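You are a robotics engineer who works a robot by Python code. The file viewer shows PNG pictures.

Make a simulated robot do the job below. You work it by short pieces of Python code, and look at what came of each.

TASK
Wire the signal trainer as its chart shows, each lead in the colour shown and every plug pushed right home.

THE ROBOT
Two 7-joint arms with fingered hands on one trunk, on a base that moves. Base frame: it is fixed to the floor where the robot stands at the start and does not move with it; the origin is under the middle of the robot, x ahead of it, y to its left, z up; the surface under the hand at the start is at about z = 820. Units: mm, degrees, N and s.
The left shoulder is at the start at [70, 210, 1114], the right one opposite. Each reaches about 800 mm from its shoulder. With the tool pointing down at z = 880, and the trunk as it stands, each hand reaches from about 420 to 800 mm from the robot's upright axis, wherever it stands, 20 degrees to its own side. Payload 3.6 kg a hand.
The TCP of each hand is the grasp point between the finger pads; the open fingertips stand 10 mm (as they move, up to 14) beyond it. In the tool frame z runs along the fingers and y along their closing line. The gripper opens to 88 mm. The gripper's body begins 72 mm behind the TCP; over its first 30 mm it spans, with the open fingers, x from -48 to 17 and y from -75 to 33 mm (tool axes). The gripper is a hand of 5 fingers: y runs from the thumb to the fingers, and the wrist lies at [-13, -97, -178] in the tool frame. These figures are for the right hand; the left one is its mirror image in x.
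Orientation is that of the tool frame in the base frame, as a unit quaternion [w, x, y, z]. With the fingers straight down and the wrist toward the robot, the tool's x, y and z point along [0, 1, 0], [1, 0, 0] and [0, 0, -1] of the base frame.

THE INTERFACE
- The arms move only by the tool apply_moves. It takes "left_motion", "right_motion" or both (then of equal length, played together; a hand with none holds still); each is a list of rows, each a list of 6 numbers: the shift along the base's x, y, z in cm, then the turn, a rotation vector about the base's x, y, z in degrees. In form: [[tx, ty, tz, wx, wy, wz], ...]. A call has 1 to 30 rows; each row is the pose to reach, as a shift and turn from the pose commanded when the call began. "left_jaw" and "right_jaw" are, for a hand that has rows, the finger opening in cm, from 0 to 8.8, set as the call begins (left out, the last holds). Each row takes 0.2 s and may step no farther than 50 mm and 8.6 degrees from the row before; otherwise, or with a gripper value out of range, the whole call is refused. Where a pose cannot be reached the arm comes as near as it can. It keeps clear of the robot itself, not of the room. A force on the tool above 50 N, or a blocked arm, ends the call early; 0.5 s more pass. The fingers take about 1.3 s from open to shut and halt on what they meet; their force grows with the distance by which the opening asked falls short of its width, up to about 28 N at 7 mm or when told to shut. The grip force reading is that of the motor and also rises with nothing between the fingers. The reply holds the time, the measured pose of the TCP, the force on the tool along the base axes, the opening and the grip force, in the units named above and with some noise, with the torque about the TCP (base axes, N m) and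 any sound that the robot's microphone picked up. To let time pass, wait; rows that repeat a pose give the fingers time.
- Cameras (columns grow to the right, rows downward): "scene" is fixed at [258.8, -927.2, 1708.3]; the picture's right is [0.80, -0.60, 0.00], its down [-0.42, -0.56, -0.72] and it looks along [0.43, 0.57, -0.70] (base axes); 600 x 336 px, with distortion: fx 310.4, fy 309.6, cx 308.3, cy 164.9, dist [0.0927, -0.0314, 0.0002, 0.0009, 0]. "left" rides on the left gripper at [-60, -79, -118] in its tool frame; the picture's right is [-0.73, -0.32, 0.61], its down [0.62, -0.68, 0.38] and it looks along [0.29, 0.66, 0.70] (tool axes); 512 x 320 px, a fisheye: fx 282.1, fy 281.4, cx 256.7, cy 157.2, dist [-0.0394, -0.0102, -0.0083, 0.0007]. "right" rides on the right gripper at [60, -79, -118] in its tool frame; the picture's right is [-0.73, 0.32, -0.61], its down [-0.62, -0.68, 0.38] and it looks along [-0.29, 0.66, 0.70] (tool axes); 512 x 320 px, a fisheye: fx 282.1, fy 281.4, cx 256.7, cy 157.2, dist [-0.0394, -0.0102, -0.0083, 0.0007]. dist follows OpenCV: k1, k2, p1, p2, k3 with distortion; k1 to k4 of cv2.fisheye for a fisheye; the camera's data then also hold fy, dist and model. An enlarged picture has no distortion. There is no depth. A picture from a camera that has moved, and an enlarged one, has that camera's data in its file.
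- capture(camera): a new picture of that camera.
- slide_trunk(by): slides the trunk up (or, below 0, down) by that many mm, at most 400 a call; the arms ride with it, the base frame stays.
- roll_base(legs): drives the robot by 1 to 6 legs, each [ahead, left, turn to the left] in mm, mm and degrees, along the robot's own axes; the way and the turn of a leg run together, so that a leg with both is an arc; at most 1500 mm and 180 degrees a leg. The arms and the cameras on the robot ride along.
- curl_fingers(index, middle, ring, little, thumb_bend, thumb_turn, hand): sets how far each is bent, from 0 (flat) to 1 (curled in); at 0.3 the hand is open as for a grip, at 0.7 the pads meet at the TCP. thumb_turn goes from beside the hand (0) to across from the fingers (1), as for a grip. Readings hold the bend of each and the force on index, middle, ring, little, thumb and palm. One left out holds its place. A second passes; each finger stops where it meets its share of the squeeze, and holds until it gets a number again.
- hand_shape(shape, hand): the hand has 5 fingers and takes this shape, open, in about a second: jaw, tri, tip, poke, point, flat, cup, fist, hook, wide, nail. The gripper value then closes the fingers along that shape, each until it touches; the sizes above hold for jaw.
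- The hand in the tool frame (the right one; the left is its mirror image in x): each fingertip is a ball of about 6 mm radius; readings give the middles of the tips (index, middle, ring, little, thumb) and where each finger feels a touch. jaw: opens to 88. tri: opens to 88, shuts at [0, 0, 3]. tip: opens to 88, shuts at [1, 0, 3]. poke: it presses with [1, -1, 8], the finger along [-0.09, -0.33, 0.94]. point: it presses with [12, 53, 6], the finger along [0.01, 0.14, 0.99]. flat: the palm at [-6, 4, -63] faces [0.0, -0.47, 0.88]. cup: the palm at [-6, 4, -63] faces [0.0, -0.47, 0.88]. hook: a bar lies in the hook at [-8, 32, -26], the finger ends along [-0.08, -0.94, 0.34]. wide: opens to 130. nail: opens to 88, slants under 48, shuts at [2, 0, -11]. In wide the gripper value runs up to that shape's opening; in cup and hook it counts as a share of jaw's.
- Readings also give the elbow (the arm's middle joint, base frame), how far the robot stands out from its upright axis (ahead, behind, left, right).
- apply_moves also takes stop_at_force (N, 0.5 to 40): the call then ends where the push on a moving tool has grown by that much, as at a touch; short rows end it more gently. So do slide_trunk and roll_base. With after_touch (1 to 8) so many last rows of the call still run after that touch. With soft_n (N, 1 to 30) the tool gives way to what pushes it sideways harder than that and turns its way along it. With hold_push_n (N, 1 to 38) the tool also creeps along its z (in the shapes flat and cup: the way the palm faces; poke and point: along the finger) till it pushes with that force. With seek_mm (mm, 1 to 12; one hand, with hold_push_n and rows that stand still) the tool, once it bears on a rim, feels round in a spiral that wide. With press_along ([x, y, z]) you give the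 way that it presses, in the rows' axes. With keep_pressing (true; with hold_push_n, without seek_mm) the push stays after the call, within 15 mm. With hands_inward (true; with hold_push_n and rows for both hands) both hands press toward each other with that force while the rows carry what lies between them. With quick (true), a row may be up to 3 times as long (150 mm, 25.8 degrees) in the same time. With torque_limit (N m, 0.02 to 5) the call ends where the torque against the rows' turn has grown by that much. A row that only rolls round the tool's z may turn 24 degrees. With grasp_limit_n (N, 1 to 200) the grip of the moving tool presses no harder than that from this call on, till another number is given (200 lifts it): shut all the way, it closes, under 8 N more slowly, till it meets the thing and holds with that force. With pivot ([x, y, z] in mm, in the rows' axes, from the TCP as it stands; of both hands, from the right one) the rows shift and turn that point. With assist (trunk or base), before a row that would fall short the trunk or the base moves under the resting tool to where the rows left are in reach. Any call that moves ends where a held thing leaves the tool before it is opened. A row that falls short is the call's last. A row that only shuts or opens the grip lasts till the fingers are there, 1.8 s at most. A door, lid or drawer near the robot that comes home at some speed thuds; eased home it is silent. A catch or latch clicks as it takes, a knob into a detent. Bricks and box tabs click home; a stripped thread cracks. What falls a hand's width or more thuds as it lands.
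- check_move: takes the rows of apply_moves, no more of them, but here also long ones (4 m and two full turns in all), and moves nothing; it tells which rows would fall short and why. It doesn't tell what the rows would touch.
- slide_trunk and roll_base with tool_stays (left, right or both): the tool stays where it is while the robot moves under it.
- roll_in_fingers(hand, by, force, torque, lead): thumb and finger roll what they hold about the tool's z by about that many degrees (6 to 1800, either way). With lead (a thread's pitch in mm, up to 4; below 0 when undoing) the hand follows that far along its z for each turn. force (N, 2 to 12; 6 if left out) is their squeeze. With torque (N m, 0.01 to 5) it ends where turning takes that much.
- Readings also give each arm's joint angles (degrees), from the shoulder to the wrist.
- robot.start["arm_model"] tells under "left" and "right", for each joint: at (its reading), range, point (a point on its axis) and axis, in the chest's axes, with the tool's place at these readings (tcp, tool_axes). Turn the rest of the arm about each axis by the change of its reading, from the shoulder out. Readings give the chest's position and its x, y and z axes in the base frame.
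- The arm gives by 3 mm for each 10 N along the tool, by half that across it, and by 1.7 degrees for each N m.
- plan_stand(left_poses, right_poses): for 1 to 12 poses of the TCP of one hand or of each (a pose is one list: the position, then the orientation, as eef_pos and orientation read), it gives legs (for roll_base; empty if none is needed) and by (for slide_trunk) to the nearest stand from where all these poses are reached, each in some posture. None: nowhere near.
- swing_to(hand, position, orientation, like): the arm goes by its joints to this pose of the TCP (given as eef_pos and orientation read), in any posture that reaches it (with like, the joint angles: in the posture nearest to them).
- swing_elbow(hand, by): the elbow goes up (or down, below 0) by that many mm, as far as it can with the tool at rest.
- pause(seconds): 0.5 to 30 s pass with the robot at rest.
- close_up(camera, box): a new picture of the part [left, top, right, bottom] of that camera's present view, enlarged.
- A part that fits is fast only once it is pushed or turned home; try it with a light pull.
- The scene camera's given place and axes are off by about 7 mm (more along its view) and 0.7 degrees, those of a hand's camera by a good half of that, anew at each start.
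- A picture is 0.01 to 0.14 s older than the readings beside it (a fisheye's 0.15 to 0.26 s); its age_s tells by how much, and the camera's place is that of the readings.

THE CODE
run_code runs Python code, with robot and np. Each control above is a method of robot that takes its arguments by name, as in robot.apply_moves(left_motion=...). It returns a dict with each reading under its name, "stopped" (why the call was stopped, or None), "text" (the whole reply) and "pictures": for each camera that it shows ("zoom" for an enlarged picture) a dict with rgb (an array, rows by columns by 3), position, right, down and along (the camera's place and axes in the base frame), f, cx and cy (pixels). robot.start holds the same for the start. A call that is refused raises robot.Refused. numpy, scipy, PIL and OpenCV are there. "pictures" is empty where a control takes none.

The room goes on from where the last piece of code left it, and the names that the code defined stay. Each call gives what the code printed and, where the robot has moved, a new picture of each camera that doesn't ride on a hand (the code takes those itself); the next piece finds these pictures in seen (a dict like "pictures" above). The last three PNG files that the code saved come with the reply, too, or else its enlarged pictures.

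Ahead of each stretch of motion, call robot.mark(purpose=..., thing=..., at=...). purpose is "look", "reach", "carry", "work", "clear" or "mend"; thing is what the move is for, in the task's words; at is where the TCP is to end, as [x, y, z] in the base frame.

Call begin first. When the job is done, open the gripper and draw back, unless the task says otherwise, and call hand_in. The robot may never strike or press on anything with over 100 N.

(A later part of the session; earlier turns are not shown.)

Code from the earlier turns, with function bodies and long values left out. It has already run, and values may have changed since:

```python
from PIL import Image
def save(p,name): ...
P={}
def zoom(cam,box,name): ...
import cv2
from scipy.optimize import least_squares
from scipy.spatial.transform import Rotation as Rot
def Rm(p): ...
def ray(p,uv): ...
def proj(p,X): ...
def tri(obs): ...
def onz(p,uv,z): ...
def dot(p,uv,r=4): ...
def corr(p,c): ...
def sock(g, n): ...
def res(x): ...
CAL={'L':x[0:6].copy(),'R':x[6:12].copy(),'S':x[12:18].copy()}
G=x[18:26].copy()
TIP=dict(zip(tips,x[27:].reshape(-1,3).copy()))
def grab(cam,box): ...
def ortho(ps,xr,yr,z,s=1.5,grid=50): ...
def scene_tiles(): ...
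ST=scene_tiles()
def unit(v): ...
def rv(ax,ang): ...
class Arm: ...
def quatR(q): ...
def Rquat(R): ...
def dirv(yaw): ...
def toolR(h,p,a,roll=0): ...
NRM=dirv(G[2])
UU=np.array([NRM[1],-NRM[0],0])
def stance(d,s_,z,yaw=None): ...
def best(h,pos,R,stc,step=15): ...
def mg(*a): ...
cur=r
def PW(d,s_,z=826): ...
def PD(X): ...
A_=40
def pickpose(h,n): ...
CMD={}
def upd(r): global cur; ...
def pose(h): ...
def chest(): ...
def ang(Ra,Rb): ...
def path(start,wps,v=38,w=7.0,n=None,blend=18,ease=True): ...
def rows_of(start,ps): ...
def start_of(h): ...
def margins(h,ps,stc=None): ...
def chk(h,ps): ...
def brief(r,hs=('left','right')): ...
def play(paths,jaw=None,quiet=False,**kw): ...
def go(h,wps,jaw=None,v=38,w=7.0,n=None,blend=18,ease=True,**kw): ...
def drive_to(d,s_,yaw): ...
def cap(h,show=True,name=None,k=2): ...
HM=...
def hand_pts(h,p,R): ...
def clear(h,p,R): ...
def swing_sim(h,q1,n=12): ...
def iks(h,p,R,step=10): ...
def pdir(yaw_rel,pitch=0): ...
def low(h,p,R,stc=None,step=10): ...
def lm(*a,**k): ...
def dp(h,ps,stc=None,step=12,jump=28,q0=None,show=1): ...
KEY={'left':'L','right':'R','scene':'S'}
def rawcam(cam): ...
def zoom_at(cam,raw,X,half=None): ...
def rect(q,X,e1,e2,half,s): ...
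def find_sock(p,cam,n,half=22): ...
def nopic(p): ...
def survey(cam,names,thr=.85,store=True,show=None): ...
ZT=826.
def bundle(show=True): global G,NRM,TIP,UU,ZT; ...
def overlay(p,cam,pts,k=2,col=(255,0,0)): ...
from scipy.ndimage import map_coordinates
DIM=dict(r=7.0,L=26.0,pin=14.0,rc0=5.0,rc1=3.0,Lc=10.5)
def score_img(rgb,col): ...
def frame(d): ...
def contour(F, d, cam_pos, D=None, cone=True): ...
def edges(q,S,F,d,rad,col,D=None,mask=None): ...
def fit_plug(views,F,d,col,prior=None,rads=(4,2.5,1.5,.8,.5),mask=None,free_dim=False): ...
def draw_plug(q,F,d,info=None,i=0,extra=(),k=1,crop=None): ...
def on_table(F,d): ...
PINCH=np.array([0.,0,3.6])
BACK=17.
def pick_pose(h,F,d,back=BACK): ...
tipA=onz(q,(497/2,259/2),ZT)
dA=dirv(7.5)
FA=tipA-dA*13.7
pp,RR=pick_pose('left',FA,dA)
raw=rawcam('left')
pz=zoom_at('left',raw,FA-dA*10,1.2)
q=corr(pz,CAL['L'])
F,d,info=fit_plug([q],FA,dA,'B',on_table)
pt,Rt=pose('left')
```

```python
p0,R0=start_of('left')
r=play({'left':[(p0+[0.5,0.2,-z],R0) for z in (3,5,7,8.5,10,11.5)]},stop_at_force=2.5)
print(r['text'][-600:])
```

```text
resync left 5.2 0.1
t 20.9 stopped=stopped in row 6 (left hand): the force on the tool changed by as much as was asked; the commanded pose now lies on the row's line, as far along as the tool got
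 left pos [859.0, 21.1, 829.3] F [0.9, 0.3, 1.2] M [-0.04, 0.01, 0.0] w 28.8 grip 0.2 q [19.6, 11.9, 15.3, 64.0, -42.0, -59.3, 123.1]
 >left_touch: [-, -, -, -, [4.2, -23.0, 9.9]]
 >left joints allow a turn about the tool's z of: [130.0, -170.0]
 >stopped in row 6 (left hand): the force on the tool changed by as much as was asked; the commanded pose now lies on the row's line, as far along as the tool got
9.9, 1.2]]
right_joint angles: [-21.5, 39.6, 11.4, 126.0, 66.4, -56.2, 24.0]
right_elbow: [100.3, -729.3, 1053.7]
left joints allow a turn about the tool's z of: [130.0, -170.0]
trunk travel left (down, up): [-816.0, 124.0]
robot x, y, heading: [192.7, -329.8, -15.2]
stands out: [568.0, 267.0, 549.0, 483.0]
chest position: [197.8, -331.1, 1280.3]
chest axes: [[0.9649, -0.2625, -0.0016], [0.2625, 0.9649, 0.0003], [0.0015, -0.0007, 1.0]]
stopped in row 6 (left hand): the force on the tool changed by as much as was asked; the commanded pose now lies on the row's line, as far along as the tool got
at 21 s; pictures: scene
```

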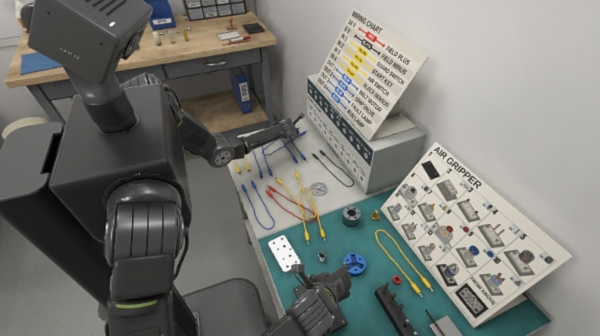

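```python
r=play({'left':[start_of('left')]},jaw={'left':0});print(cur['left_fingertips'],cur['left_finger forces'])
robot.mark(purpose='carry',thing='blue lead, first plug to FAULT LAMP',at=(sock(G,'B9')-NRM*45).round(0).tolist())
p0,R0=start_of('left')
r=go('left',[(p0+[0,0,35],R0)],v=15);print(cur['left_fingertips'],cur['left_finger forces'])
def tips_mid(h): t=np.array(cur[h+'_fingertips']);return (t[0]+t[4])/2,unit(t[0]-t[4])
def in_hand(h,col,Ft=None,dt=None,scene=False,name='z1.png',rads=(5,3,1.5,.8,.5),extra=()):
    pt,Rt=pose(h);sg=1 if h=='right' else -1;a=np.radians(A_);m,yv=tips_mid(h)
    dt=np.array([sg*np.cos(a),0,np.sin(a)]) if dt is None else dt
    Ft=m+np.array([-sg*np.sin(a),0,np.cos(a)])*1.+dt*BACK if Ft is None else Ft
    F,d=pt+Rt@Ft,Rt@dt;raw=rawcam(h);q=corr(zoom_at(h,raw,F+d*2,1.1),CAL[KEY[h]]);views=[q]
    def prior(F,d):
        Fl,dl=Rt.T@(F-pt),Rt.T@d;c=Fl+dl*((m-Fl)@dl);return np.array([(c-m)@yv/1.,dl@yv/.06])
    F,d,info=fit_plug(views,F,d,col,prior,rads=rads)
    Fl,dl=Rt.T@(F-pt),Rt.T@d;c=Fl+dl*((m-Fl)@dl)
    print('F_tool',Fl,'d_tool',dl.round(3),'tilt %.1f'%np.degrees(np.arctan2(dl[2],sg*dl[0])),'back %.1f'%((Fl-m)@dl),'axis-pinch',c-m,{k:info[k] for k in('n','inl','med')},'sd',np.sqrt(np.diag(info['cov'])))
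    if name: Image.fromarray(draw_plug(q,F,d,info,extra=extra)).save(name)
    return Fl,dl
Ft,dt=in_hand('left','B')
```

```text
t 21.8 stopped=None
 left pos [858.8, 21.0, 829.4] F [-0.7, -0.9, 1.8] M [-0.01, 0.03, 0.02] w 6.2 grip 1.0 q [19.6, 11.9, 15.3, 63.9, -42.0, -59.2, 123.2]
 >left_mean force: [0.4, -0.04, 1.94]
 >left_touch: [[2.2, 8.0, 8.1], -, -, -, [3.0, -11.8, 7.9]]
 >right_mean force: [-0.11, 0.09, 0.01]
 >left joints allow a turn about the tool's z of: [130.0, -170.0]
[[0.4, 10.4, 3.2], [7.8, -3.2, -39.2], [21.3, -6.3, -45.9], [29.6, -7.0, -52.3], [-0.9, -12.7, 2.5]] [1.6, 0.0, 0.0, 0.0, 1.9, 0.0]
t 23.6 stopped=None
 left pos [859.2, 22.0, 866.6] F [0.1, -0.3, 0.2] M [0.01, 0.01, -0.03] w 3.5 grip 12.2 q [18.9, 11.5, 16.4, 71.9, -39.6, -64.2, 117.0]
 >left_touch: [[-0.5, 3.7, 3.9], -, -, -, [-1.0, -7.1, 3.5]]
 >left joints allow a turn about the tool's z of: [360.0, -180.0]
[[-0.3, 6.4, 4.5], [7.2, -2.2, -48.8], [20.4, -5.0, -53.5], [29.5, -5.9, -59.5], [-1.8, -10.3, 1.9]] [12.1, 0.1, 0.0, 0.0, 12.0, 0.0]
F_tool [-11.61  -0.45  18.29] d_tool [-0.77  0.01  0.64] tilt 39.5 back 17.8 axis-pinch [3.14 1.37 3.79] {'n': [29], 'inl': 27, 'med': 0.46} sd [0.14 0.26 0.43 0.33 0.21]
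at 24 s; pictures: scene, z1.png
```

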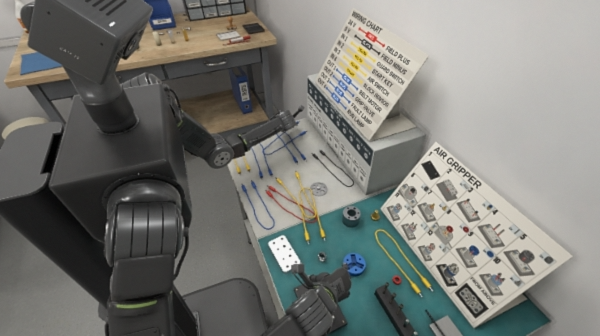

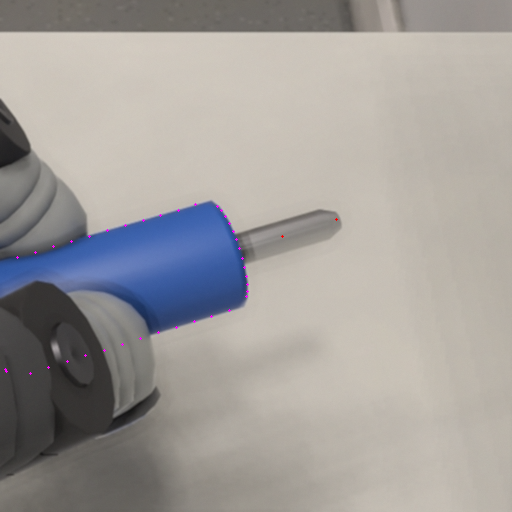

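```python
pt,Rt=pose('left');F,d=pt+Rt@Ft,Rt@dt
rawS=rawcam('scene');qs=corr(zoom_at('scene',rawS,F),CAL['S'])
F2,d2,info=fit_plug([qs],F,d,'B',lambda a,b:np.r_[(a-F)/3,(b-d)/.05],rads=(4,3,2,1.5));print(Rt.T@(F2-pt),Rt.T@d2,{k:info[k] for k in('n','inl','med')})
Image.fromarray(draw_plug(qs,F2,d2,info,k=3,crop=450,extra=[pt+Rt@t for t in cur['left_fingertips']])).save('z1.png')
q=corr(P['plug'],CAL['L'])
for z in (825,826): print(fit_plug([q],TIP['B2b']-dirv(8)*12,dirv(8),'B',lambda F,d:np.array([(F[2]-z)/.02,d[2]/.01]),free_dim=True)[2]['D'])
Rins=toolR('left',NRM,40,65)
W=[(pt+[0,0,60],Rt),(PW(-170,-100,1280),toolR('left',pdir(-55,45),40,15)),(sock(G,'B9')-NRM*50,Rins),(sock(G,'B9')-NRM*14,Rins)]
print(chk('left',W)[:200])
```

```text
[-11.2    1.55  17.3 ] [-0.77  0.02  0.64] {'n': [20], 'inl': 20, 'med': 0.39}
{'r': np.float64(5.951809200617126), 'L': np.float64(26.670963769761965), 'pin': 13.7, 'rc0': 4.3, 'rc1': 2.6, 'Lc': 10.0}
{'r': np.float64(5.917586751973623), 'L': np.float64(26.51185075736928), 'pin': 13.7, 'rc0': 4.3, 'rc1': 2.6, 'Lc': 10.0}
every row is in reach
left fingertips at the last pose, as now bent (base frame): [[857.0, -405.0, 868.0], [823.0, -370.0, 891.0], [808.0, -373.0, 892.0], [797.0, -373.0, 891.0], [857.0, -410.0, 885.0
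at 24 s; pictures: scene, z1.png
```

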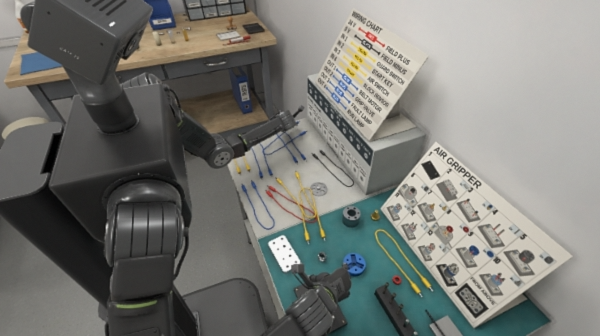

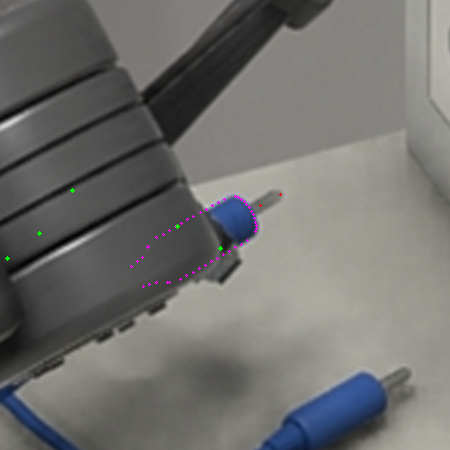

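```python
W=[(PW(-110,-180,960),toolR('left',pdir(5,10),40,5)),(PW(-120,-140,1220),toolR('left',pdir(-45,40),40,12)),(PW(-200,-85,1305),toolR('left',pdir(-60,45),40,12))]
ps=path(start_of('left'),W,v=34,w=6);print(len(ps),[clear('left',*p)[1] for p in ps])
t=chk('left',W+[(sock(G,'B9')-NRM*50,Rins)]);print(t[:200])
if t.startswith('every'):
    r=play({'left':ps},stop_at_force=None) if False else play({'left':ps})
    zoom('scene',[170,10,370,200],'z1')
```

```text
19 [76, 88, 95, 100, 101, 100, 98, 99, 107, 119, 132, 143, 155, 169, 192, 219, 244, 264, 273]
every row is in reach
left fingertips at the last pose, as now bent (base frame): [[822.0, -398.0, 868.0], [788.0, -363.0, 891.0], [773.0, -366.0, 892.0], [762.0, -367.0, 891.0], [821.0, -403.0, 885.0
resync left 336.2 68.4
t 25.4 stopped=stopped in row 7 (left hand): the held thing left the tool; the commanded pose is now the measured one
 left pos [833.8, 5.3, 993.6] F [-0.1, -0.2, -0.4] M [-0.01, -0.01, 0.04] w 0.0 grip 22.6 q [4.7, 17.4, 23.0, 106.4, -6.2, -64.0, 95.7]
 >left joints allow a turn about the tool's z of: [350.0, -20.0]
 >heard: thud
 >stopped in row 7 (left hand): the held thing left the tool; the commanded pose is now the measured one
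z1 (332, 600, 3) {'position': array([ 258.8, -927.2, 1708.3]), 'right': array([ 0.8, -0.6,  0. ]), 'down': array([-0.42, -0.56, -0.72]), 'along': array([ 0.43,  0.57, -0.7 ]), 'f': 550.2, 'cx': 366.1, 'cy': 269.6, 'age_s': 0.095}
at 25 s; pictures: scene, z1.png
```

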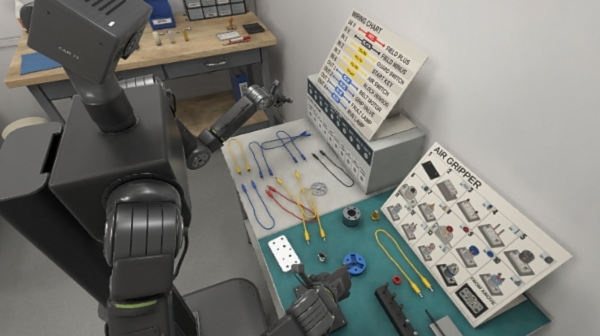

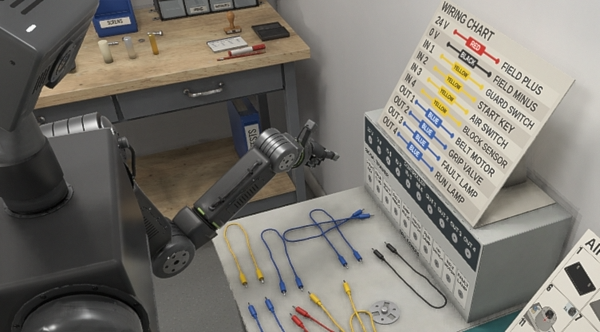

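```python
print(cur['left_fingertips'],cur['left_bend'])
def topview(xr=(450,1000),yr=(-600,150),s=1.4,name='top.png',extra=()):
    global ST
    ST=[corr(grab('scene',[u,v,u+100,v+55]),CAL['S']) for u in (205,280) for v in (105,150,195)]+[corr(grab('scene',[340,v,440,v+55]),CAL['S']) for v in (205,250)]
    im=ortho(ST,xr,yr,ZT-2,s)
    for X in extra: cv2.circle(im,(int((yr[1]-X[1])*s),int((xr[1]-X[0])*s)),3,(0,255,0),-1)
    Image.fromarray(im).save(name)
topview((600,950),(-250,130),2.2)
pt,Rt=pose('left');raw=rawcam('left');pz=zoom_at('left',raw,pt,1.0)
Image.fromarray(overlay(pz,'left',[pt+Rt@t for t in cur['left_fingertips']],1)).save('z1.png')
rawS=rawcam('scene');pz=zoom_at('scene',rawS,pt+Rt@[0,0,-30],.6)
im=overlay(pz,'scene',[pt+Rt@t for t in cur['left_fingertips']],1);Image.fromarray(np.clip(im*1.4,0,255).astype(np.uint8)).save('z2.png')
```

```text
[[-1.7, 0.9, 2.0], [7.4, -2.8, -39.4], [20.9, -5.6, -46.9], [30.5, -7.6, -52.4], [-8.9, 0.8, -0.7]] [0.71, 0.93, 0.95, 0.96, 0.72, 0.98]
at 25 s; pictures: top.png, z1.png, z2.png
```

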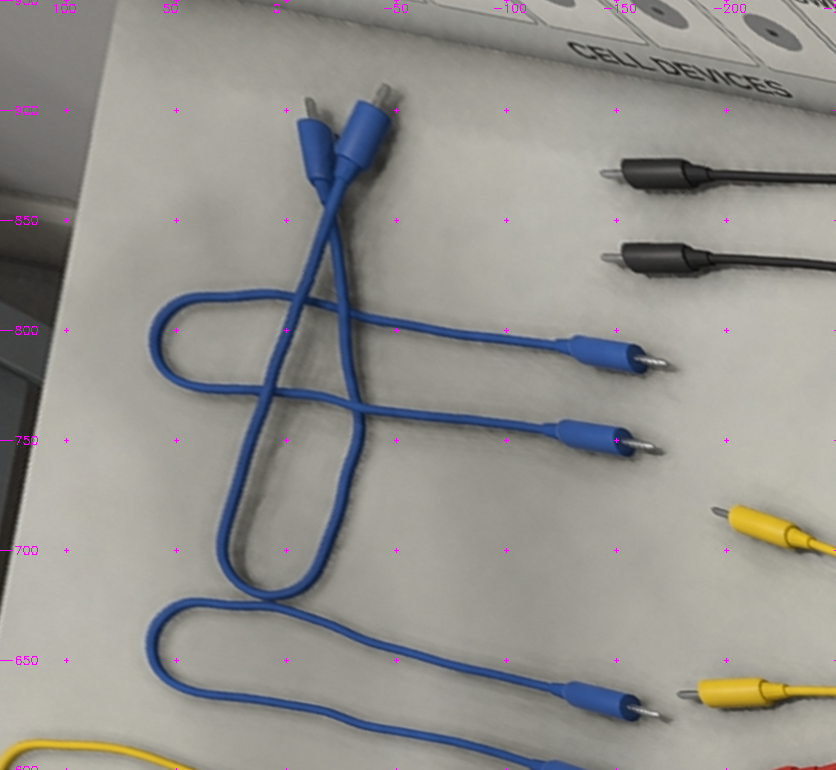

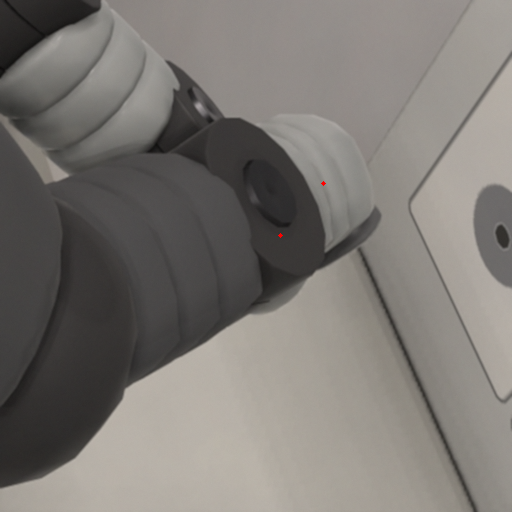

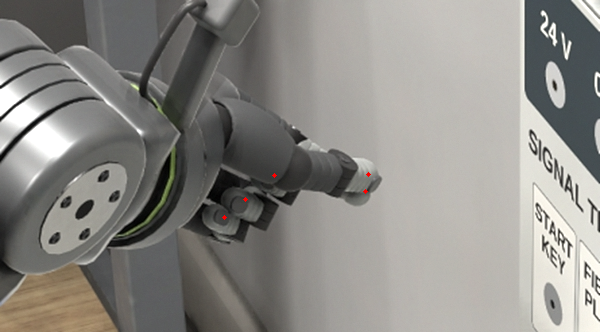

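```python
robot.mark(purpose='mend',thing='blue lead, first plug',at=[865,-30,860])
upd(robot.hand_shape(shape='nail',hand='left'));print(cur['left_fingertips'],cur['left_width'])
CMD.clear()
Fn=np.array([898.,-40,ZT]);dn=dirv(-24)
pp,RR=pick_pose('left',Fn,dn)
r=go('left',[(pp+[-20,0,95],RR)],jaw=22,grasp_limit_n=5);print(cur['left_fingertips'],cur['left_bend'])
pt,Rt=pose('left');raw=rawcam('left');pz=zoom_at('left',raw,pt+Rt@[0,0,-12],1.8)
Image.fromarray(np.clip(overlay(pz,'left',[pt+Rt@t for t in cur['left_fingertips']],1.5)*1.3,0,255).astype(np.uint8)).save('z1.png')
rawS=rawcam('scene');pz=zoom_at('scene',rawS,pt+Rt@[0,0,-30],.6)
im=overlay(pz,'scene',[pt+Rt@t for t in cur['left_fingertips']],1);Image.fromarray(np.clip(im*1.4,0,255).astype(np.uint8)).save('z2.png')
```

```text
[[-0.3, 44.9, 3.4], [7.2, -3.5, -40.3], [20.9, -5.6, -46.9], [30.1, -6.7, -52.9], [-0.6, -44.0, 2.6]] 79.9
t 27.9 stopped=None
 left pos [860.7, -32.1, 923.4] F [-0.2, 0.4, -0.5] M [0.01, -0.01, 0.02] w 23.9 grip 0.0 q [9.1, 20.6, 11.7, 92.2, -9.0, -59.9, 88.7]
 >left joints allow a turn about the tool's z of: [350.0, -150.0]
[[-1.9, 17.1, -10.0], [6.9, -3.3, -39.7], [20.9, -5.6, -46.9], [30.7, -7.1, -52.8], [-1.2, -19.1, -11.6]] [0.71, 0.93, 0.95, 0.96, 0.5, 1.0]
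at 28 s; pictures: scene, z1.png, z2.png
```

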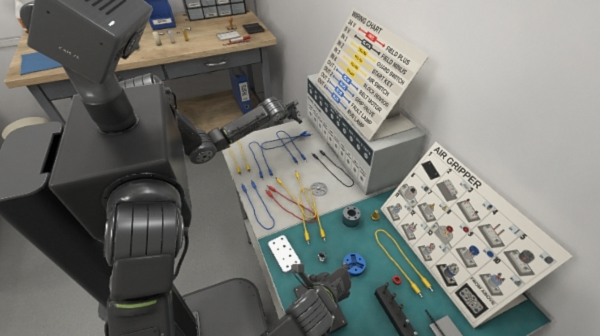

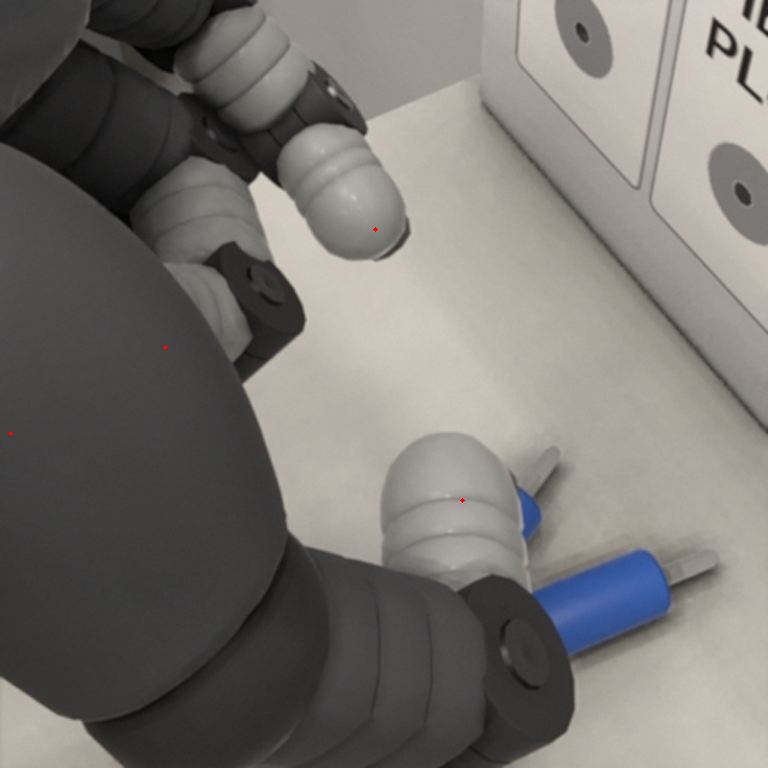

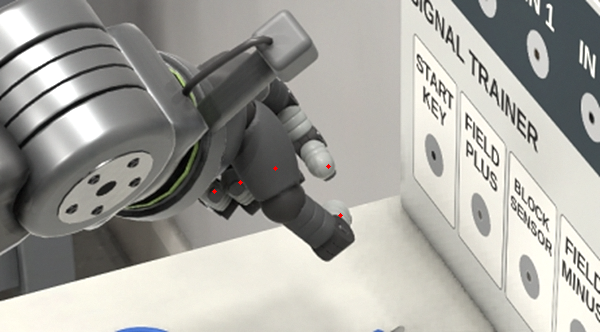

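```python
def yaw_of(d): return float(np.degrees(np.arctan2(d[1],d[0])))
def locate(F,d,col,cams=('scene',),rads=(5,3,2,1.2),name='z1.png',prior=on_table):
    vs=[]
    for c_ in cams:
        p=zoom_at(c_,rawcam(c_),F-d*10)
        if p is not None: vs.append(corr(p,CAL[KEY[c_]]))
    F,d,info=fit_plug(vs,F,d,col,prior,rads=rads)
    print('F',F,'panel',PD(F),'yaw %.1f pitch %.1f'%(yaw_of(d),np.degrees(np.arcsin(d[2]))),{k:info[k] for k in('n','inl','med')})
    if name: Image.fromarray(np.hstack([draw_plug(q,F,d,info,k=2 if q['f']/np.linalg.norm(F-q['position'])<3 else 1,crop=360) for q in vs])).save(name)
    return F,d
soft=lambda F,d:np.array([(F[2]-ZT)/1,d[2]/.1])
Fa,da=locate(np.array([898.,-40,ZT]),dirv(-24),'B',('scene','left'),prior=soft,rads=(3,2,1.2))
Fb,db=locate(np.array([891.,-13,ZT]),dirv(9),'B',('scene',),name=None,rads=(2,1.2))
for bk in (12,15,18,21): X=Fa-da*bk;print(bk,abs(np.cross(db,X-Fb)[2])-12)
lq=corr(raw,CAL['L']);M=Rm(lq);pz=zoom_at('scene',rawS,lq['position'],.35);im=pz['rgb'].copy();q=corr(pz,CAL['S'])
box=np.array([[a,b,c] for a in(-15,15) for b in (-11,11) for c in (-22,0)],float);uv=proj(q,lq['position']+box@M.T).astype(int)
for i in range(8):
    for j in range(i):
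        if (box[i]!=box[j]).sum()==1: cv2.line(im,tuple(uv[i].tolist()),tuple(uv[j].tolist()),(255,0,0) if box[i][2]==0==box[j][2] else (0,255,0),1)
Image.fromarray(im).save('z2.png')
```

```text
F [899.13 -42.42 825.65] panel [ -38.33 -141.24  825.65] yaw -18.4 pitch -6.1 {'n': [47, 34], 'inl': 68, 'med': 0.69}
F [890.31 -14.97 825.87] panel [ -52.18 -166.52  825.87] yaw 12.4 pitch -0.0 {'n': [42], 'inl': 37, 'med': 0.39}
12 10.601974878674945
15 9.076612177195543
18 7.551249475716126
21 6.025886774236696
at 28 s; pictures: z1.png, z2.png
```

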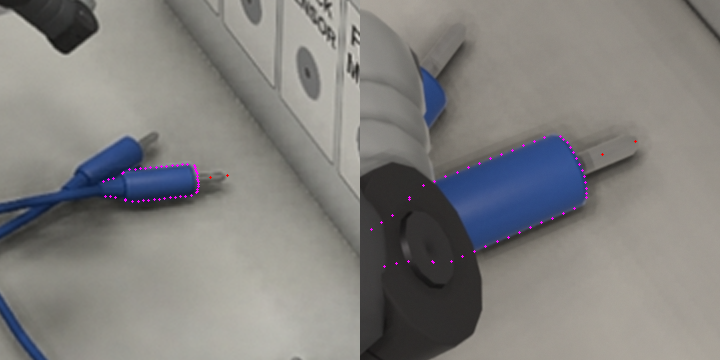

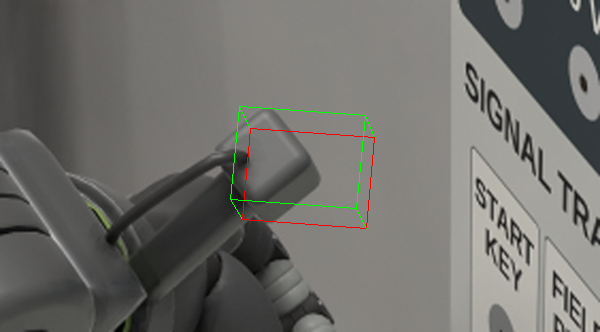

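```python
A_=27.;ZTAB=819.2
def pinch_pt(h): return np.array([1.5 if h=='right' else -1.5,-1.,-10.8])
def pick_pose(h,F,d,back=BACK):
    d=unit([d[0],d[1],0]);R=toolR(h,d,A_);return np.array([F[0],F[1],ZTAB+6.5])-d*back-R@pinch_pt(h),R
HM[0]=[2,17,-10,6];HM[1]=[1,-19,-11,7];HM[16]=[58,-86,-126,11];HM[17]=[52,-81,-134,10];HM[18]=[60,-80,-120,7]
da=dirv(-20);pp,RR=pick_pose('left',Fa,da,17);pp=pp-RR[:,1]*6.5
print(clear('left',pp,RR))
r=go('left',[(pp+[0,0,30],RR),(pp+[0,0,12],RR)],v=25)
raw=rawcam('left');pz=zoom_at('left',raw,Fa-da*14,1.3);pt,Rt=pose('left')
Image.fromarray(overlay(pz,'left',[pt+Rt@t-[0,0,z] for t in np.array(cur['left_fingertips'])[[0,4]] for z in (0,6,12)],1)).save('z1.png')
```

```text
(1, 43)
t 29.7 stopped=None
 left pos [886.2, -42.9, 827.4] F [-0.2, -0.2, 0.3] M [-0.01, 0.0, -0.01] w 22.2 grip 0.1 q [22.0, 16.5, 5.9, 63.4, -21.4, -56.2, 93.3]
 >left joints allow a turn about the tool's z of: [120.0, -60.0]
at 30 s; pictures: scene, z1.png
```

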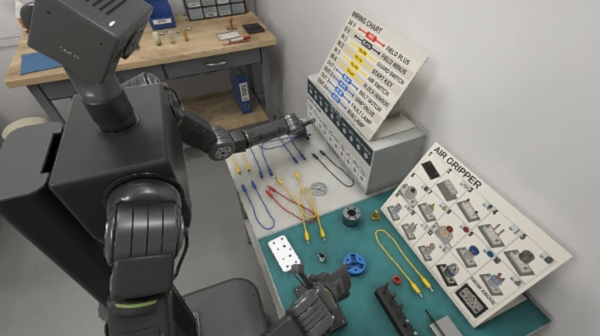

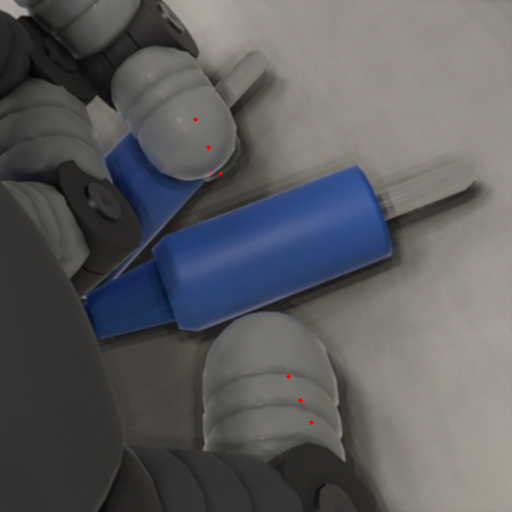

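```python
p0,R0=start_of('left')
r=play({'left':[(p0+[0.8,0,-z],R0) for z in (3,6,8,10,12,13.5,15)]},stop_at_force=3)
def tip_h(h):
    pt,Rt=pose(h);return [round(float((pt+Rt@t)[2]-ZTAB),1) for t in cur[h+'_fingertips']]
print(tip_h('left'),cur['left_finger forces'])
raw=rawcam('left');pz=zoom_at('left',raw,Fa-da*14,1.3);save(pz,'z1.png')
```

```text
resync left 13.0 0.3
t 30.9 stopped=stopped in row 4 (left hand): the force on the tool changed by as much as was asked; the commanded pose now lies on the row's line, as far along as the tool got
 left pos [885.8, -42.9, 825.4] F [0.2, -0.6, 1.3] M [0.05, -0.01, 0.03] w 22.2 grip 0.1 q [22.1, 16.5, 5.9, 63.0, -21.7, -55.8, 93.4]
 >left_touch: [[1.9, 24.0, -7.9], -, -, -, -]
 >left joints allow a turn about the tool's z of: [120.0, -60.0]
 >stopped in row 4 (left hand): the force on the tool changed by as much as was asked; the commanded pose now lies on the row's line, as far along as the tool got
[17.1, 38.4, 38.4, 39.2, 16.8] [1.3, 0.0, 0.1, 0.0, 0.0, 0.0]
at 31 s; pictures: scene, z1.png
```

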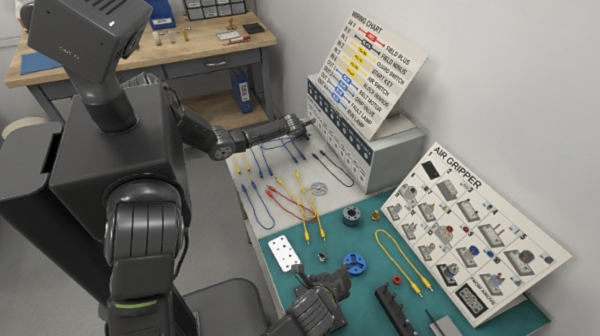

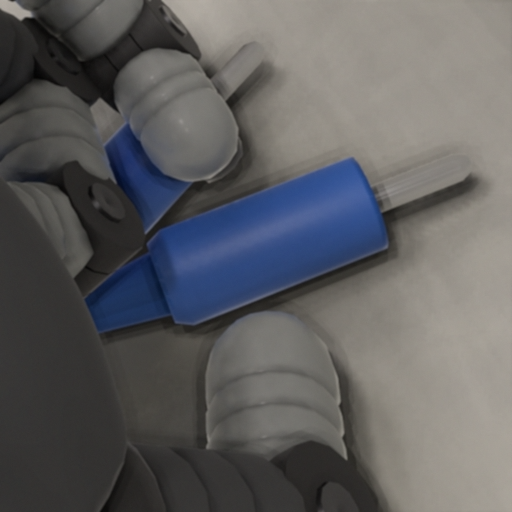

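```python
p0,R0=start_of('left');yv=R0[:,1]
ps=[(p0+[0,0,3]+da*3,R0),(p0+[0,0,3]+da*11,R0),(p0+da*17+[0,0,-1]+yv*.5,R0)]+[(p0+da*17+yv*.5-[0,0,z],R0) for z in (4,7,9,11,12.5,14)]
r=play({'left':ps},stop_at_force=3.5);print(tip_h('left'),cur['left_finger forces'])
raw=rawcam('left');pz=zoom_at('left',raw,Fa-da*6,1.3);save(pz,'z1.png')
```

```text
resync left 12.5 0.3
t 32.9 stopped=stopped in row 6 (left hand): the force on the tool changed by as much as was asked; the commanded pose now lies on the row's line, as far along as the tool got
 left pos [902.2, -48.5, 823.9] F [-0.2, 0.0, 1.0] M [0.03, 0.03, 0.01] w 22.9 grip 0.1 q [26.4, 16.0, 5.2, 56.6, -23.3, -53.7, 94.6]
 >left_touch: [-, -, [26.7, 19.4, -24.4], -, -]
 >left joints allow a turn about the tool's z of: [110.0, -40.0]
 >stopped in row 6 (left hand): the force on the tool changed by as much as was asked; the commanded pose now lies on the row's line, as far along as the tool got
[15.6, 36.9, 37.0, 37.8, 15.3] [0.0, 0.0, 0.5, 0.1, 0.0, 0.0]
at 33 s; pictures: scene, z1.png
```

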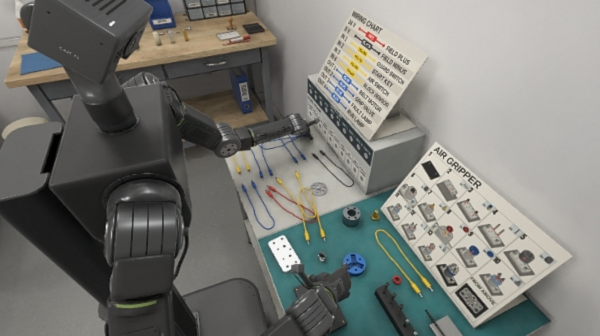

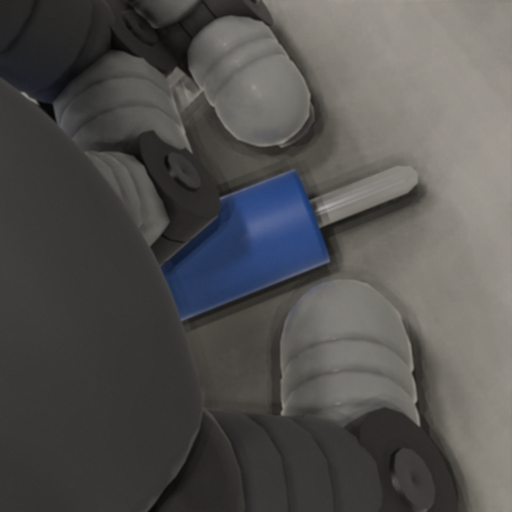

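```python
p0,R0=start_of('left')
r=go('left',[(p0+[-8,3,32],R0)],v=20,quiet=True)
upd(robot.hand_shape(shape='tip',hand='left'))
A_=28.
def pinch_pt(h): return np.array([0.,-.5,3.4])
HM[0]=[0,18,4,6];HM[1]=[0,-18,3,7]
Fa,da=locate(Fa,da,'B',('scene','left'),prior=soft,rads=(3,2,1.2))
Fb,db=locate(Fb,db,'B',('scene','left'),name='z2.png',rads=(2,1.2))
for bk in (12,15,18,21): X=Fa-da*bk;print(bk,abs(np.cross(db,X-Fb)[2])-12)
```

```text
F [899.29 -42.85 825.74] panel [ -38.09 -140.85  825.74] yaw -19.0 pitch -4.8 {'n': [29, 37], 'inl': 62, 'med': 0.6}
F [892.54 -15.27 825.71] panel [ -49.94 -166.65  825.71] yaw 10.5 pitch 0.2 {'n': [40, 25], 'inl': 33, 'med': 1.84}
12 10.460140349774644
15 8.988717189028733
18 7.517294028282798
21 6.045870867536891
at 35 s; pictures: scene, z1.png, z2.png
```

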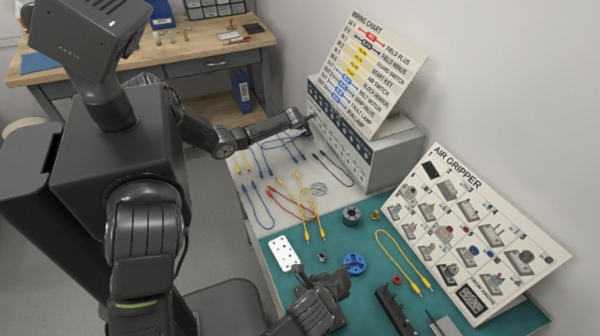

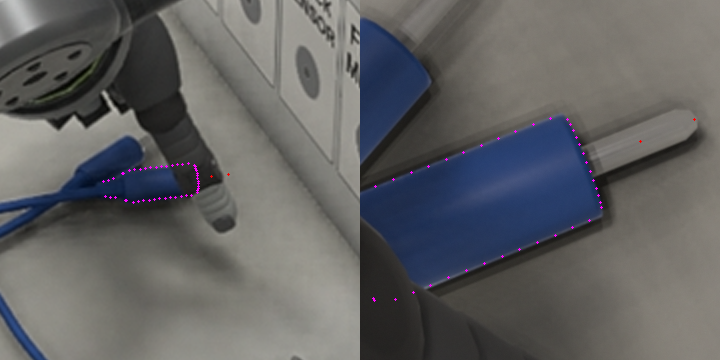

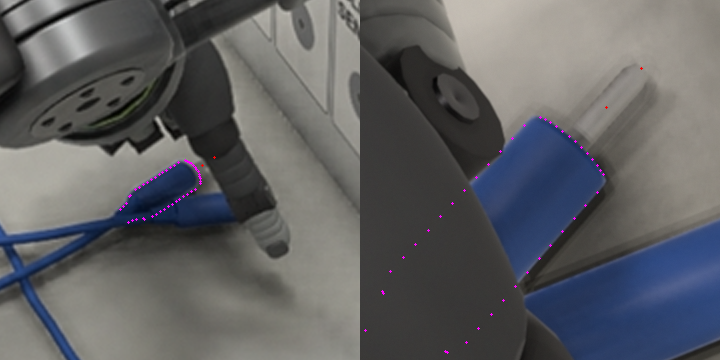

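```python
BACK=15.
pp,RR=pick_pose('left',Fa,da,15);pp=pp-RR[:,1]*7.5
p0,R0=start_of('left')
r=play({'left':path((p0,R0),[(pp+[0,0,26],RR)],n=4)+[(pp+[0,0,z],RR) for z in (22,17,13)]},jaw={'left':24},quiet=True);print(cur['left_fingertips'],tip_h('left'))
r=play({'left':[(pp+[0,0,z],RR) for z in (10,7,4,2,0.5,-1,-2.5,-4)]},stop_at_force=4);print(tip_h('left'),cur['left_finger forces'])
raw=rawcam('left');pz=zoom_at('left',raw,Fa-da*10,1.3);save(pz,'z1.png')
```

```text
[[-0.7, 16.6, 2.8], [7.2, -4.3, -39.7], [20.9, -5.6, -46.9], [31.2, -6.3, -52.2], [-0.3, -18.0, 2.2]] [18.6, 52.6, 52.5, 52.4, 19.0]
resync left 6.3 0.3
t 39.4 stopped=stopped in row 7 (left hand): the force on the tool changed by as much as was asked; the commanded pose now lies on the row's line, as far along as the tool got
 left pos [880.0, -42.1, 830.5] F [-0.6, 0.7, 1.6] M [-0.02, 0.03, 0.0] w 25.2 grip 0.0 q [21.0, 15.5, 7.5, 65.8, -22.4, -57.3, 93.5]
 >left_touch: [-, -, -, -, [3.9, -20.0, 9.4]]
 >left joints allow a turn about the tool's z of: [130.0, -70.0]
 >stopped in row 7 (left hand): the force on the tool changed by as much as was asked; the commanded pose now lies on the row's line, as far along as the tool got
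[9.1, 43.3, 42.1, 42.9, 8.7] [0.0, 0.1, 0.0, 0.0, 2.3, 0.0]
at 40 s; pictures: scene, z1.png
```

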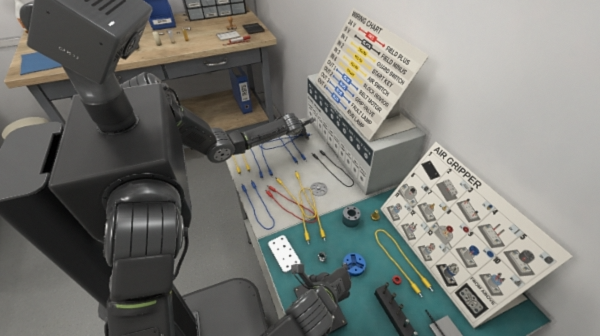

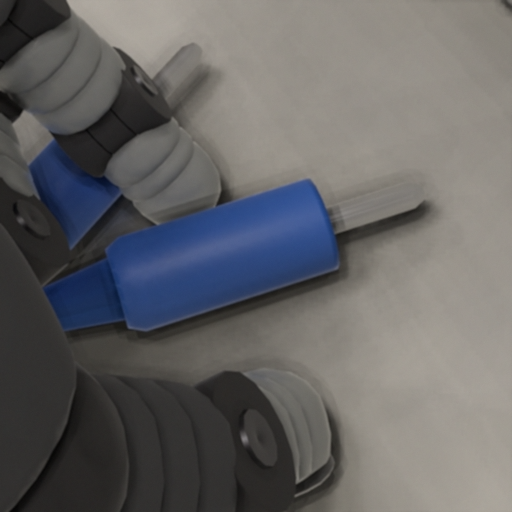

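```python
def sep(h): t=np.array(cur[h+'_fingertips']);return round(float(np.linalg.norm(t[0]-t[4])),1)
p0,R0=start_of('left')
r=play({'left':[(p0,R0)]*8},jaw={'left':0},grasp_limit_n=5,hold_push_n=3,press_along=[0,0,-1])
print(sep('left'),tip_h('left'),cur['left_fingertips'],cur['left_finger forces'])
Ft,dt=in_hand('left','B')
```

```text
resync left 0.7 0.0
t 42.1 stopped=None
 left pos [879.5, -42.6, 830.6] F [0.1, -0.3, 2.5] M [-0.02, -0.01, 0.01] w 2.0 grip 4.8 q [20.9, 15.4, 7.5, 65.9, -22.5, -57.3, 93.5]
 >left_mean force: [-0.18, -0.66, 2.62]
 >left_touch: [[-0.2, 4.8, 4.7], -, -, -, [-1.3, -7.8, 4.1]]
 >right_mean force: [-0.07, 0.1, -0.01]
 >left joints allow a turn about the tool's z of: [130.0, -70.0]
19.8 [8.0, 50.1, 47.9, 47.9, 8.9] [[-0.5, 7.7, 4.1], [6.7, -1.2, -47.3], [21.4, -5.1, -52.5], [30.9, -5.8, -57.6], [-0.9, -12.1, 3.3]] [7.4, 0.0, 0.0, 0.0, 7.5, 0.1]
F_tool [-13.65  -2.52  13.03] d_tool [-0.84 -0.08  0.54] tilt 32.9 back 15.9 axis-pinch [0.38 0.92 0.71] {'n': [28], 'inl': 27, 'med': 0.19} sd [0.15 0.24 0.48 0.29 0.18]
at 42 s; pictures: scene, z1.png
```

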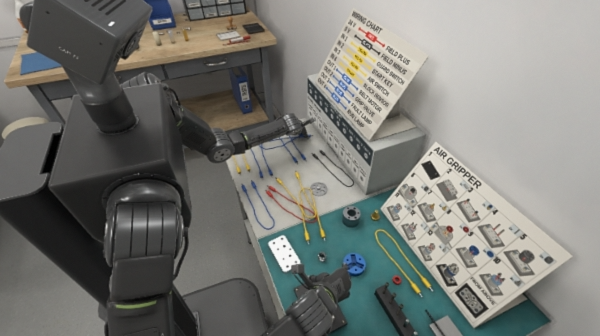

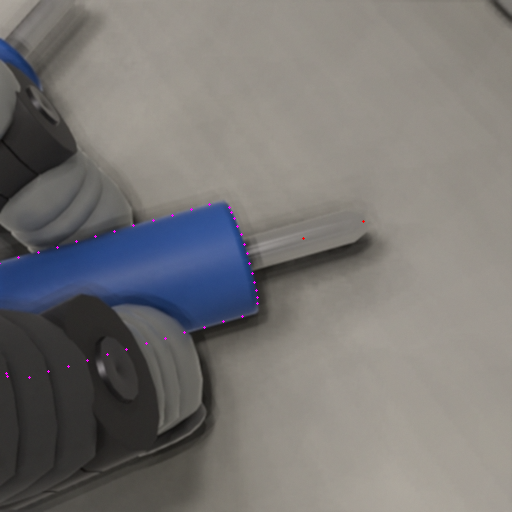

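```python
robot.mark(purpose='carry',thing='blue lead, first plug to FAULT LAMP',at=(sock(G,'B9')-NRM*45).round(0).tolist())
p0,R0=start_of('left')
r=play({'left':[(p0+[0,0,z],R0) for z in (5,13,21,29)]})
print(sep('left'),cur['left_fingertips'],cur['left_finger forces']);Ft,dt=in_hand('left','B',Ft,dt,name=None,rads=(3,1.5,.8,.5))
r=go('left',[(p0+[-25,0,85],R0)],v=15)
print(sep('left'),cur['left_fingertips'],cur['left_finger forces']);Ft,dt=in_hand('left','B',Ft,dt,rads=(3,1.5,.8,.5))
```

```text
t 43.4 stopped=None
 left pos [880.8, -42.7, 858.0] F [0.7, -0.5, -0.9] M [-0.02, -0.03, -0.01] w 2.1 grip 2.8 q [20.4, 15.7, 8.3, 71.9, -20.8, -62.3, 90.3]
 >left_touch: [[-0.4, 4.2, 3.8], -, -, -, [-0.6, -7.3, 3.3]]
 >left joints allow a turn about the tool's z of: [150.0, -80.0]
19.8 [[-0.5, 7.7, 4.1], [6.7, -1.9, -44.9], [21.0, -5.2, -51.5], [30.8, -6.1, -56.3], [-0.9, -12.1, 3.3]] [4.4, 0.0, 0.1, 0.0, 4.3, 0.1]
F_tool [-11.69  -1.17  11.39] d_tool [-0.84 -0.08  0.53] tilt 32.2 back 13.3 axis-pinch [0.2  2.13 0.65] {'n': [26], 'inl': 25, 'med': 0.24} sd [0.15 0.24 0.49 0.3  0.19]
t 45.1 stopped=None
 left pos [856.1, -44.0, 913.0] F [-0.9, 0.0, -0.2] M [0.01, 0.0, -0.01] w 2.1 grip 2.9 q [16.3, 15.8, 10.4, 88.1, -18.2, -73.6, 84.8]
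 >left_touch: [[0.0, 3.7, 3.9], -, -, -, [-0.9, -6.7, 3.1]]
 >left joints allow a turn about the tool's z of: [90.0, -140.0]
19.8 [[-0.5, 7.7, 4.1], [6.7, -1.9, -44.9], [21.0, -5.2, -51.5], [30.8, -6.1, -56.3], [-0.9, -12.1, 3.3]] [4.3, 0.0, 0.0, 0.0, 4.2, 0.0]
F_tool [-13.93  -3.06   5.89] d_tool [-0.86 -0.08  0.51] tilt 30.5 back 12.5 axis-pinch [-2.46  0.19 -4.15] {'n': [18], 'inl': 18, 'med': 0.23} sd [0.46 0.82 1.53 0.36 0.21]
at 46 s; pictures: scene, z1.png
```

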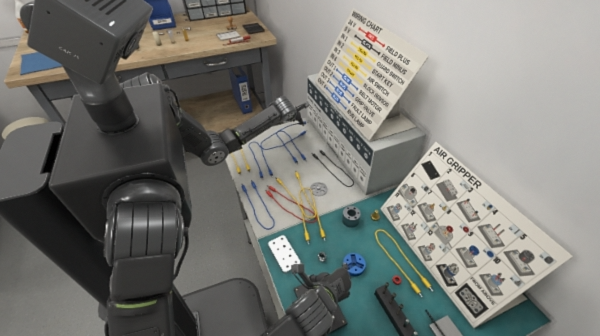

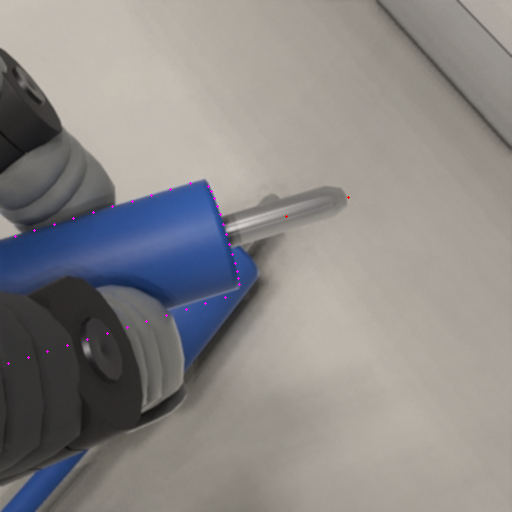

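```python
Ft=np.array([-11.9,-1.5,11.3]);dt=unit([-.85,-.08,.52])
Rins=toolR('left',NRM,30,65)
W=[(PW(-115,-150,1000),toolR('left',pdir(-12,18),30,5)),(PW(-120,-135,1220),toolR('left',pdir(-50,50),30,12)),(PW(-200,-85,1305),toolR('left',pdir(-60,55),30,12))]
ps=path(start_of('left'),W,v=32,w=6);print(len(ps),[clear('left',*p)[1] for p in ps])
t=chk('left',W+[(sock(G,'B9')-NRM*50,Rins)]);print(t[:200])
if t.startswith('every'):
    r=play({'left':ps});print(cur['left_finger forces'])
    zoom('scene',[170,10,370,200],'z1')
```

```text
18 [76, 85, 93, 100, 101, 99, 100, 109, 120, 133, 144, 155, 170, 193, 218, 244, 263, 272]
every row is in reach
left fingertips at the last pose, as now bent (base frame): [[823.0, -400.0, 866.0], [798.0, -364.0, 891.0], [782.0, -364.0, 894.0], [771.0, -363.0, 894.0], [821.0, -408.0, 885.0
t 50.2 stopped=None
 left pos [731.9, -67.9, 1305.5] F [-0.3, -0.2, 0.3] M [-0.03, -0.05, 0.03] w 2.0 grip 3.1 q [0.6, 51.3, 45.3, 113.9, 98.3, -66.1, 68.1]
 >left_touch: [[-0.2, 4.3, 4.2], -, -, -, [-0.9, -7.6, 3.0]]
 >left joints allow a turn about the tool's z of: [100.0, -60.0]
[4.7, 0.0, 0.1, 0.0, 4.6, 0.1]
z1 (332, 600, 3) {'position': array([ 258.8, -927.2, 1708.3]), 'right': array([ 0.8, -0.6,  0. ]), 'down': array([-0.42, -0.56, -0.72]), 'along': array([ 0.43,  0.57, -0.7 ]), 'f': 550.2, 'cx': 366.1, 'cy': 269.6, 'age_s': 0.071}
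at 51 s; pictures: scene, z1.png
```

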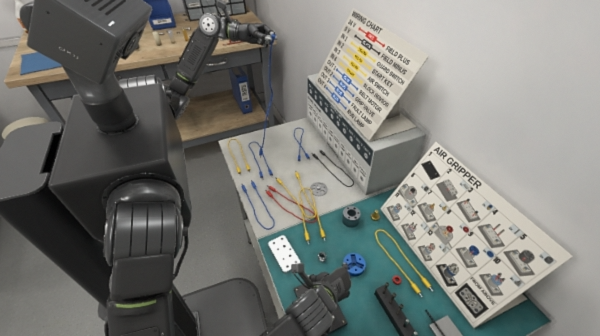

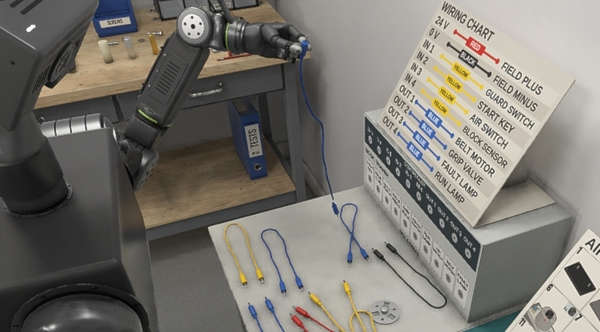

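```python
def topv(dr=(-450,10),sr=(-290,400),s=1.5,name='top.png',extra=(),lines=(),tiles=None):
    global ST
    ST=tiles or [corr(grab('scene',[u,v,u+100,v+55]),CAL['S']) for u in (205,280) for v in (105,150,195)]
    ds=np.arange(dr[1],dr[0],-1/s);ss=np.arange(sr[0],sr[1],1/s);D_,S_=np.meshgrid(ds,ss,indexing='ij')
    W=np.array([G[0],G[1],ZT-2])+D_.reshape(-1,1)*NRM+S_.reshape(-1,1)*UU;out=np.zeros(D_.shape+(3,),np.uint8);bs=np.full(D_.shape,-1.)
    for q in ST:
        uv=proj(q,W).reshape(D_.shape+(2,)).astype(np.float32);h,w=q['rgb'].shape[:2]
        m=np.minimum(np.minimum(uv[...,0],w-1-uv[...,0]),np.minimum(uv[...,1],h-1-uv[...,1]));im=cv2.remap(np.ascontiguousarray(q['rgb']),uv[...,0],uv[...,1],cv2.INTER_CUBIC);k=(m>bs)&(m>0);out[k]=im[k];bs[k]=m[k]
    px=lambda d,s_:(int(round((s_-sr[0])*s)),int(round((dr[1]-d)*s)))
    for gd in range(int(np.ceil(dr[0]/50))*50,int(dr[1])+1,50):
        cv2.putText(out,str(gd),(2,px(gd,0)[1]+4),0,0.38,(255,0,255),1)
        for gs in range(int(np.ceil(sr[0]/50))*50,int(sr[1])+1,50): cv2.drawMarker(out,px(gd,gs),(255,0,255),cv2.MARKER_CROSS,5,1)
    for gs in range(int(np.ceil(sr[0]/50))*50,int(sr[1])+1,50): cv2.putText(out,str(gs),(px(0,gs)[0]-12,out.shape[0]-4),0,0.38,(255,0,255),1)
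    for X in extra: cv2.circle(out,px(*PD(X)[:2]),2,(0,255,0),-1)
    Image.fromarray(out).save(name)
topv()
pa=grab('scene',[235,100,335,155]);save(pa,'z1.png');pb=cap('right',show=False);pb=grab('right',[0,50,90,140]);save(pb,'z2.png')
print(cur['time'])
```

```text
50.2
at 61 s; pictures: top.png, z1.png, z2.png
```

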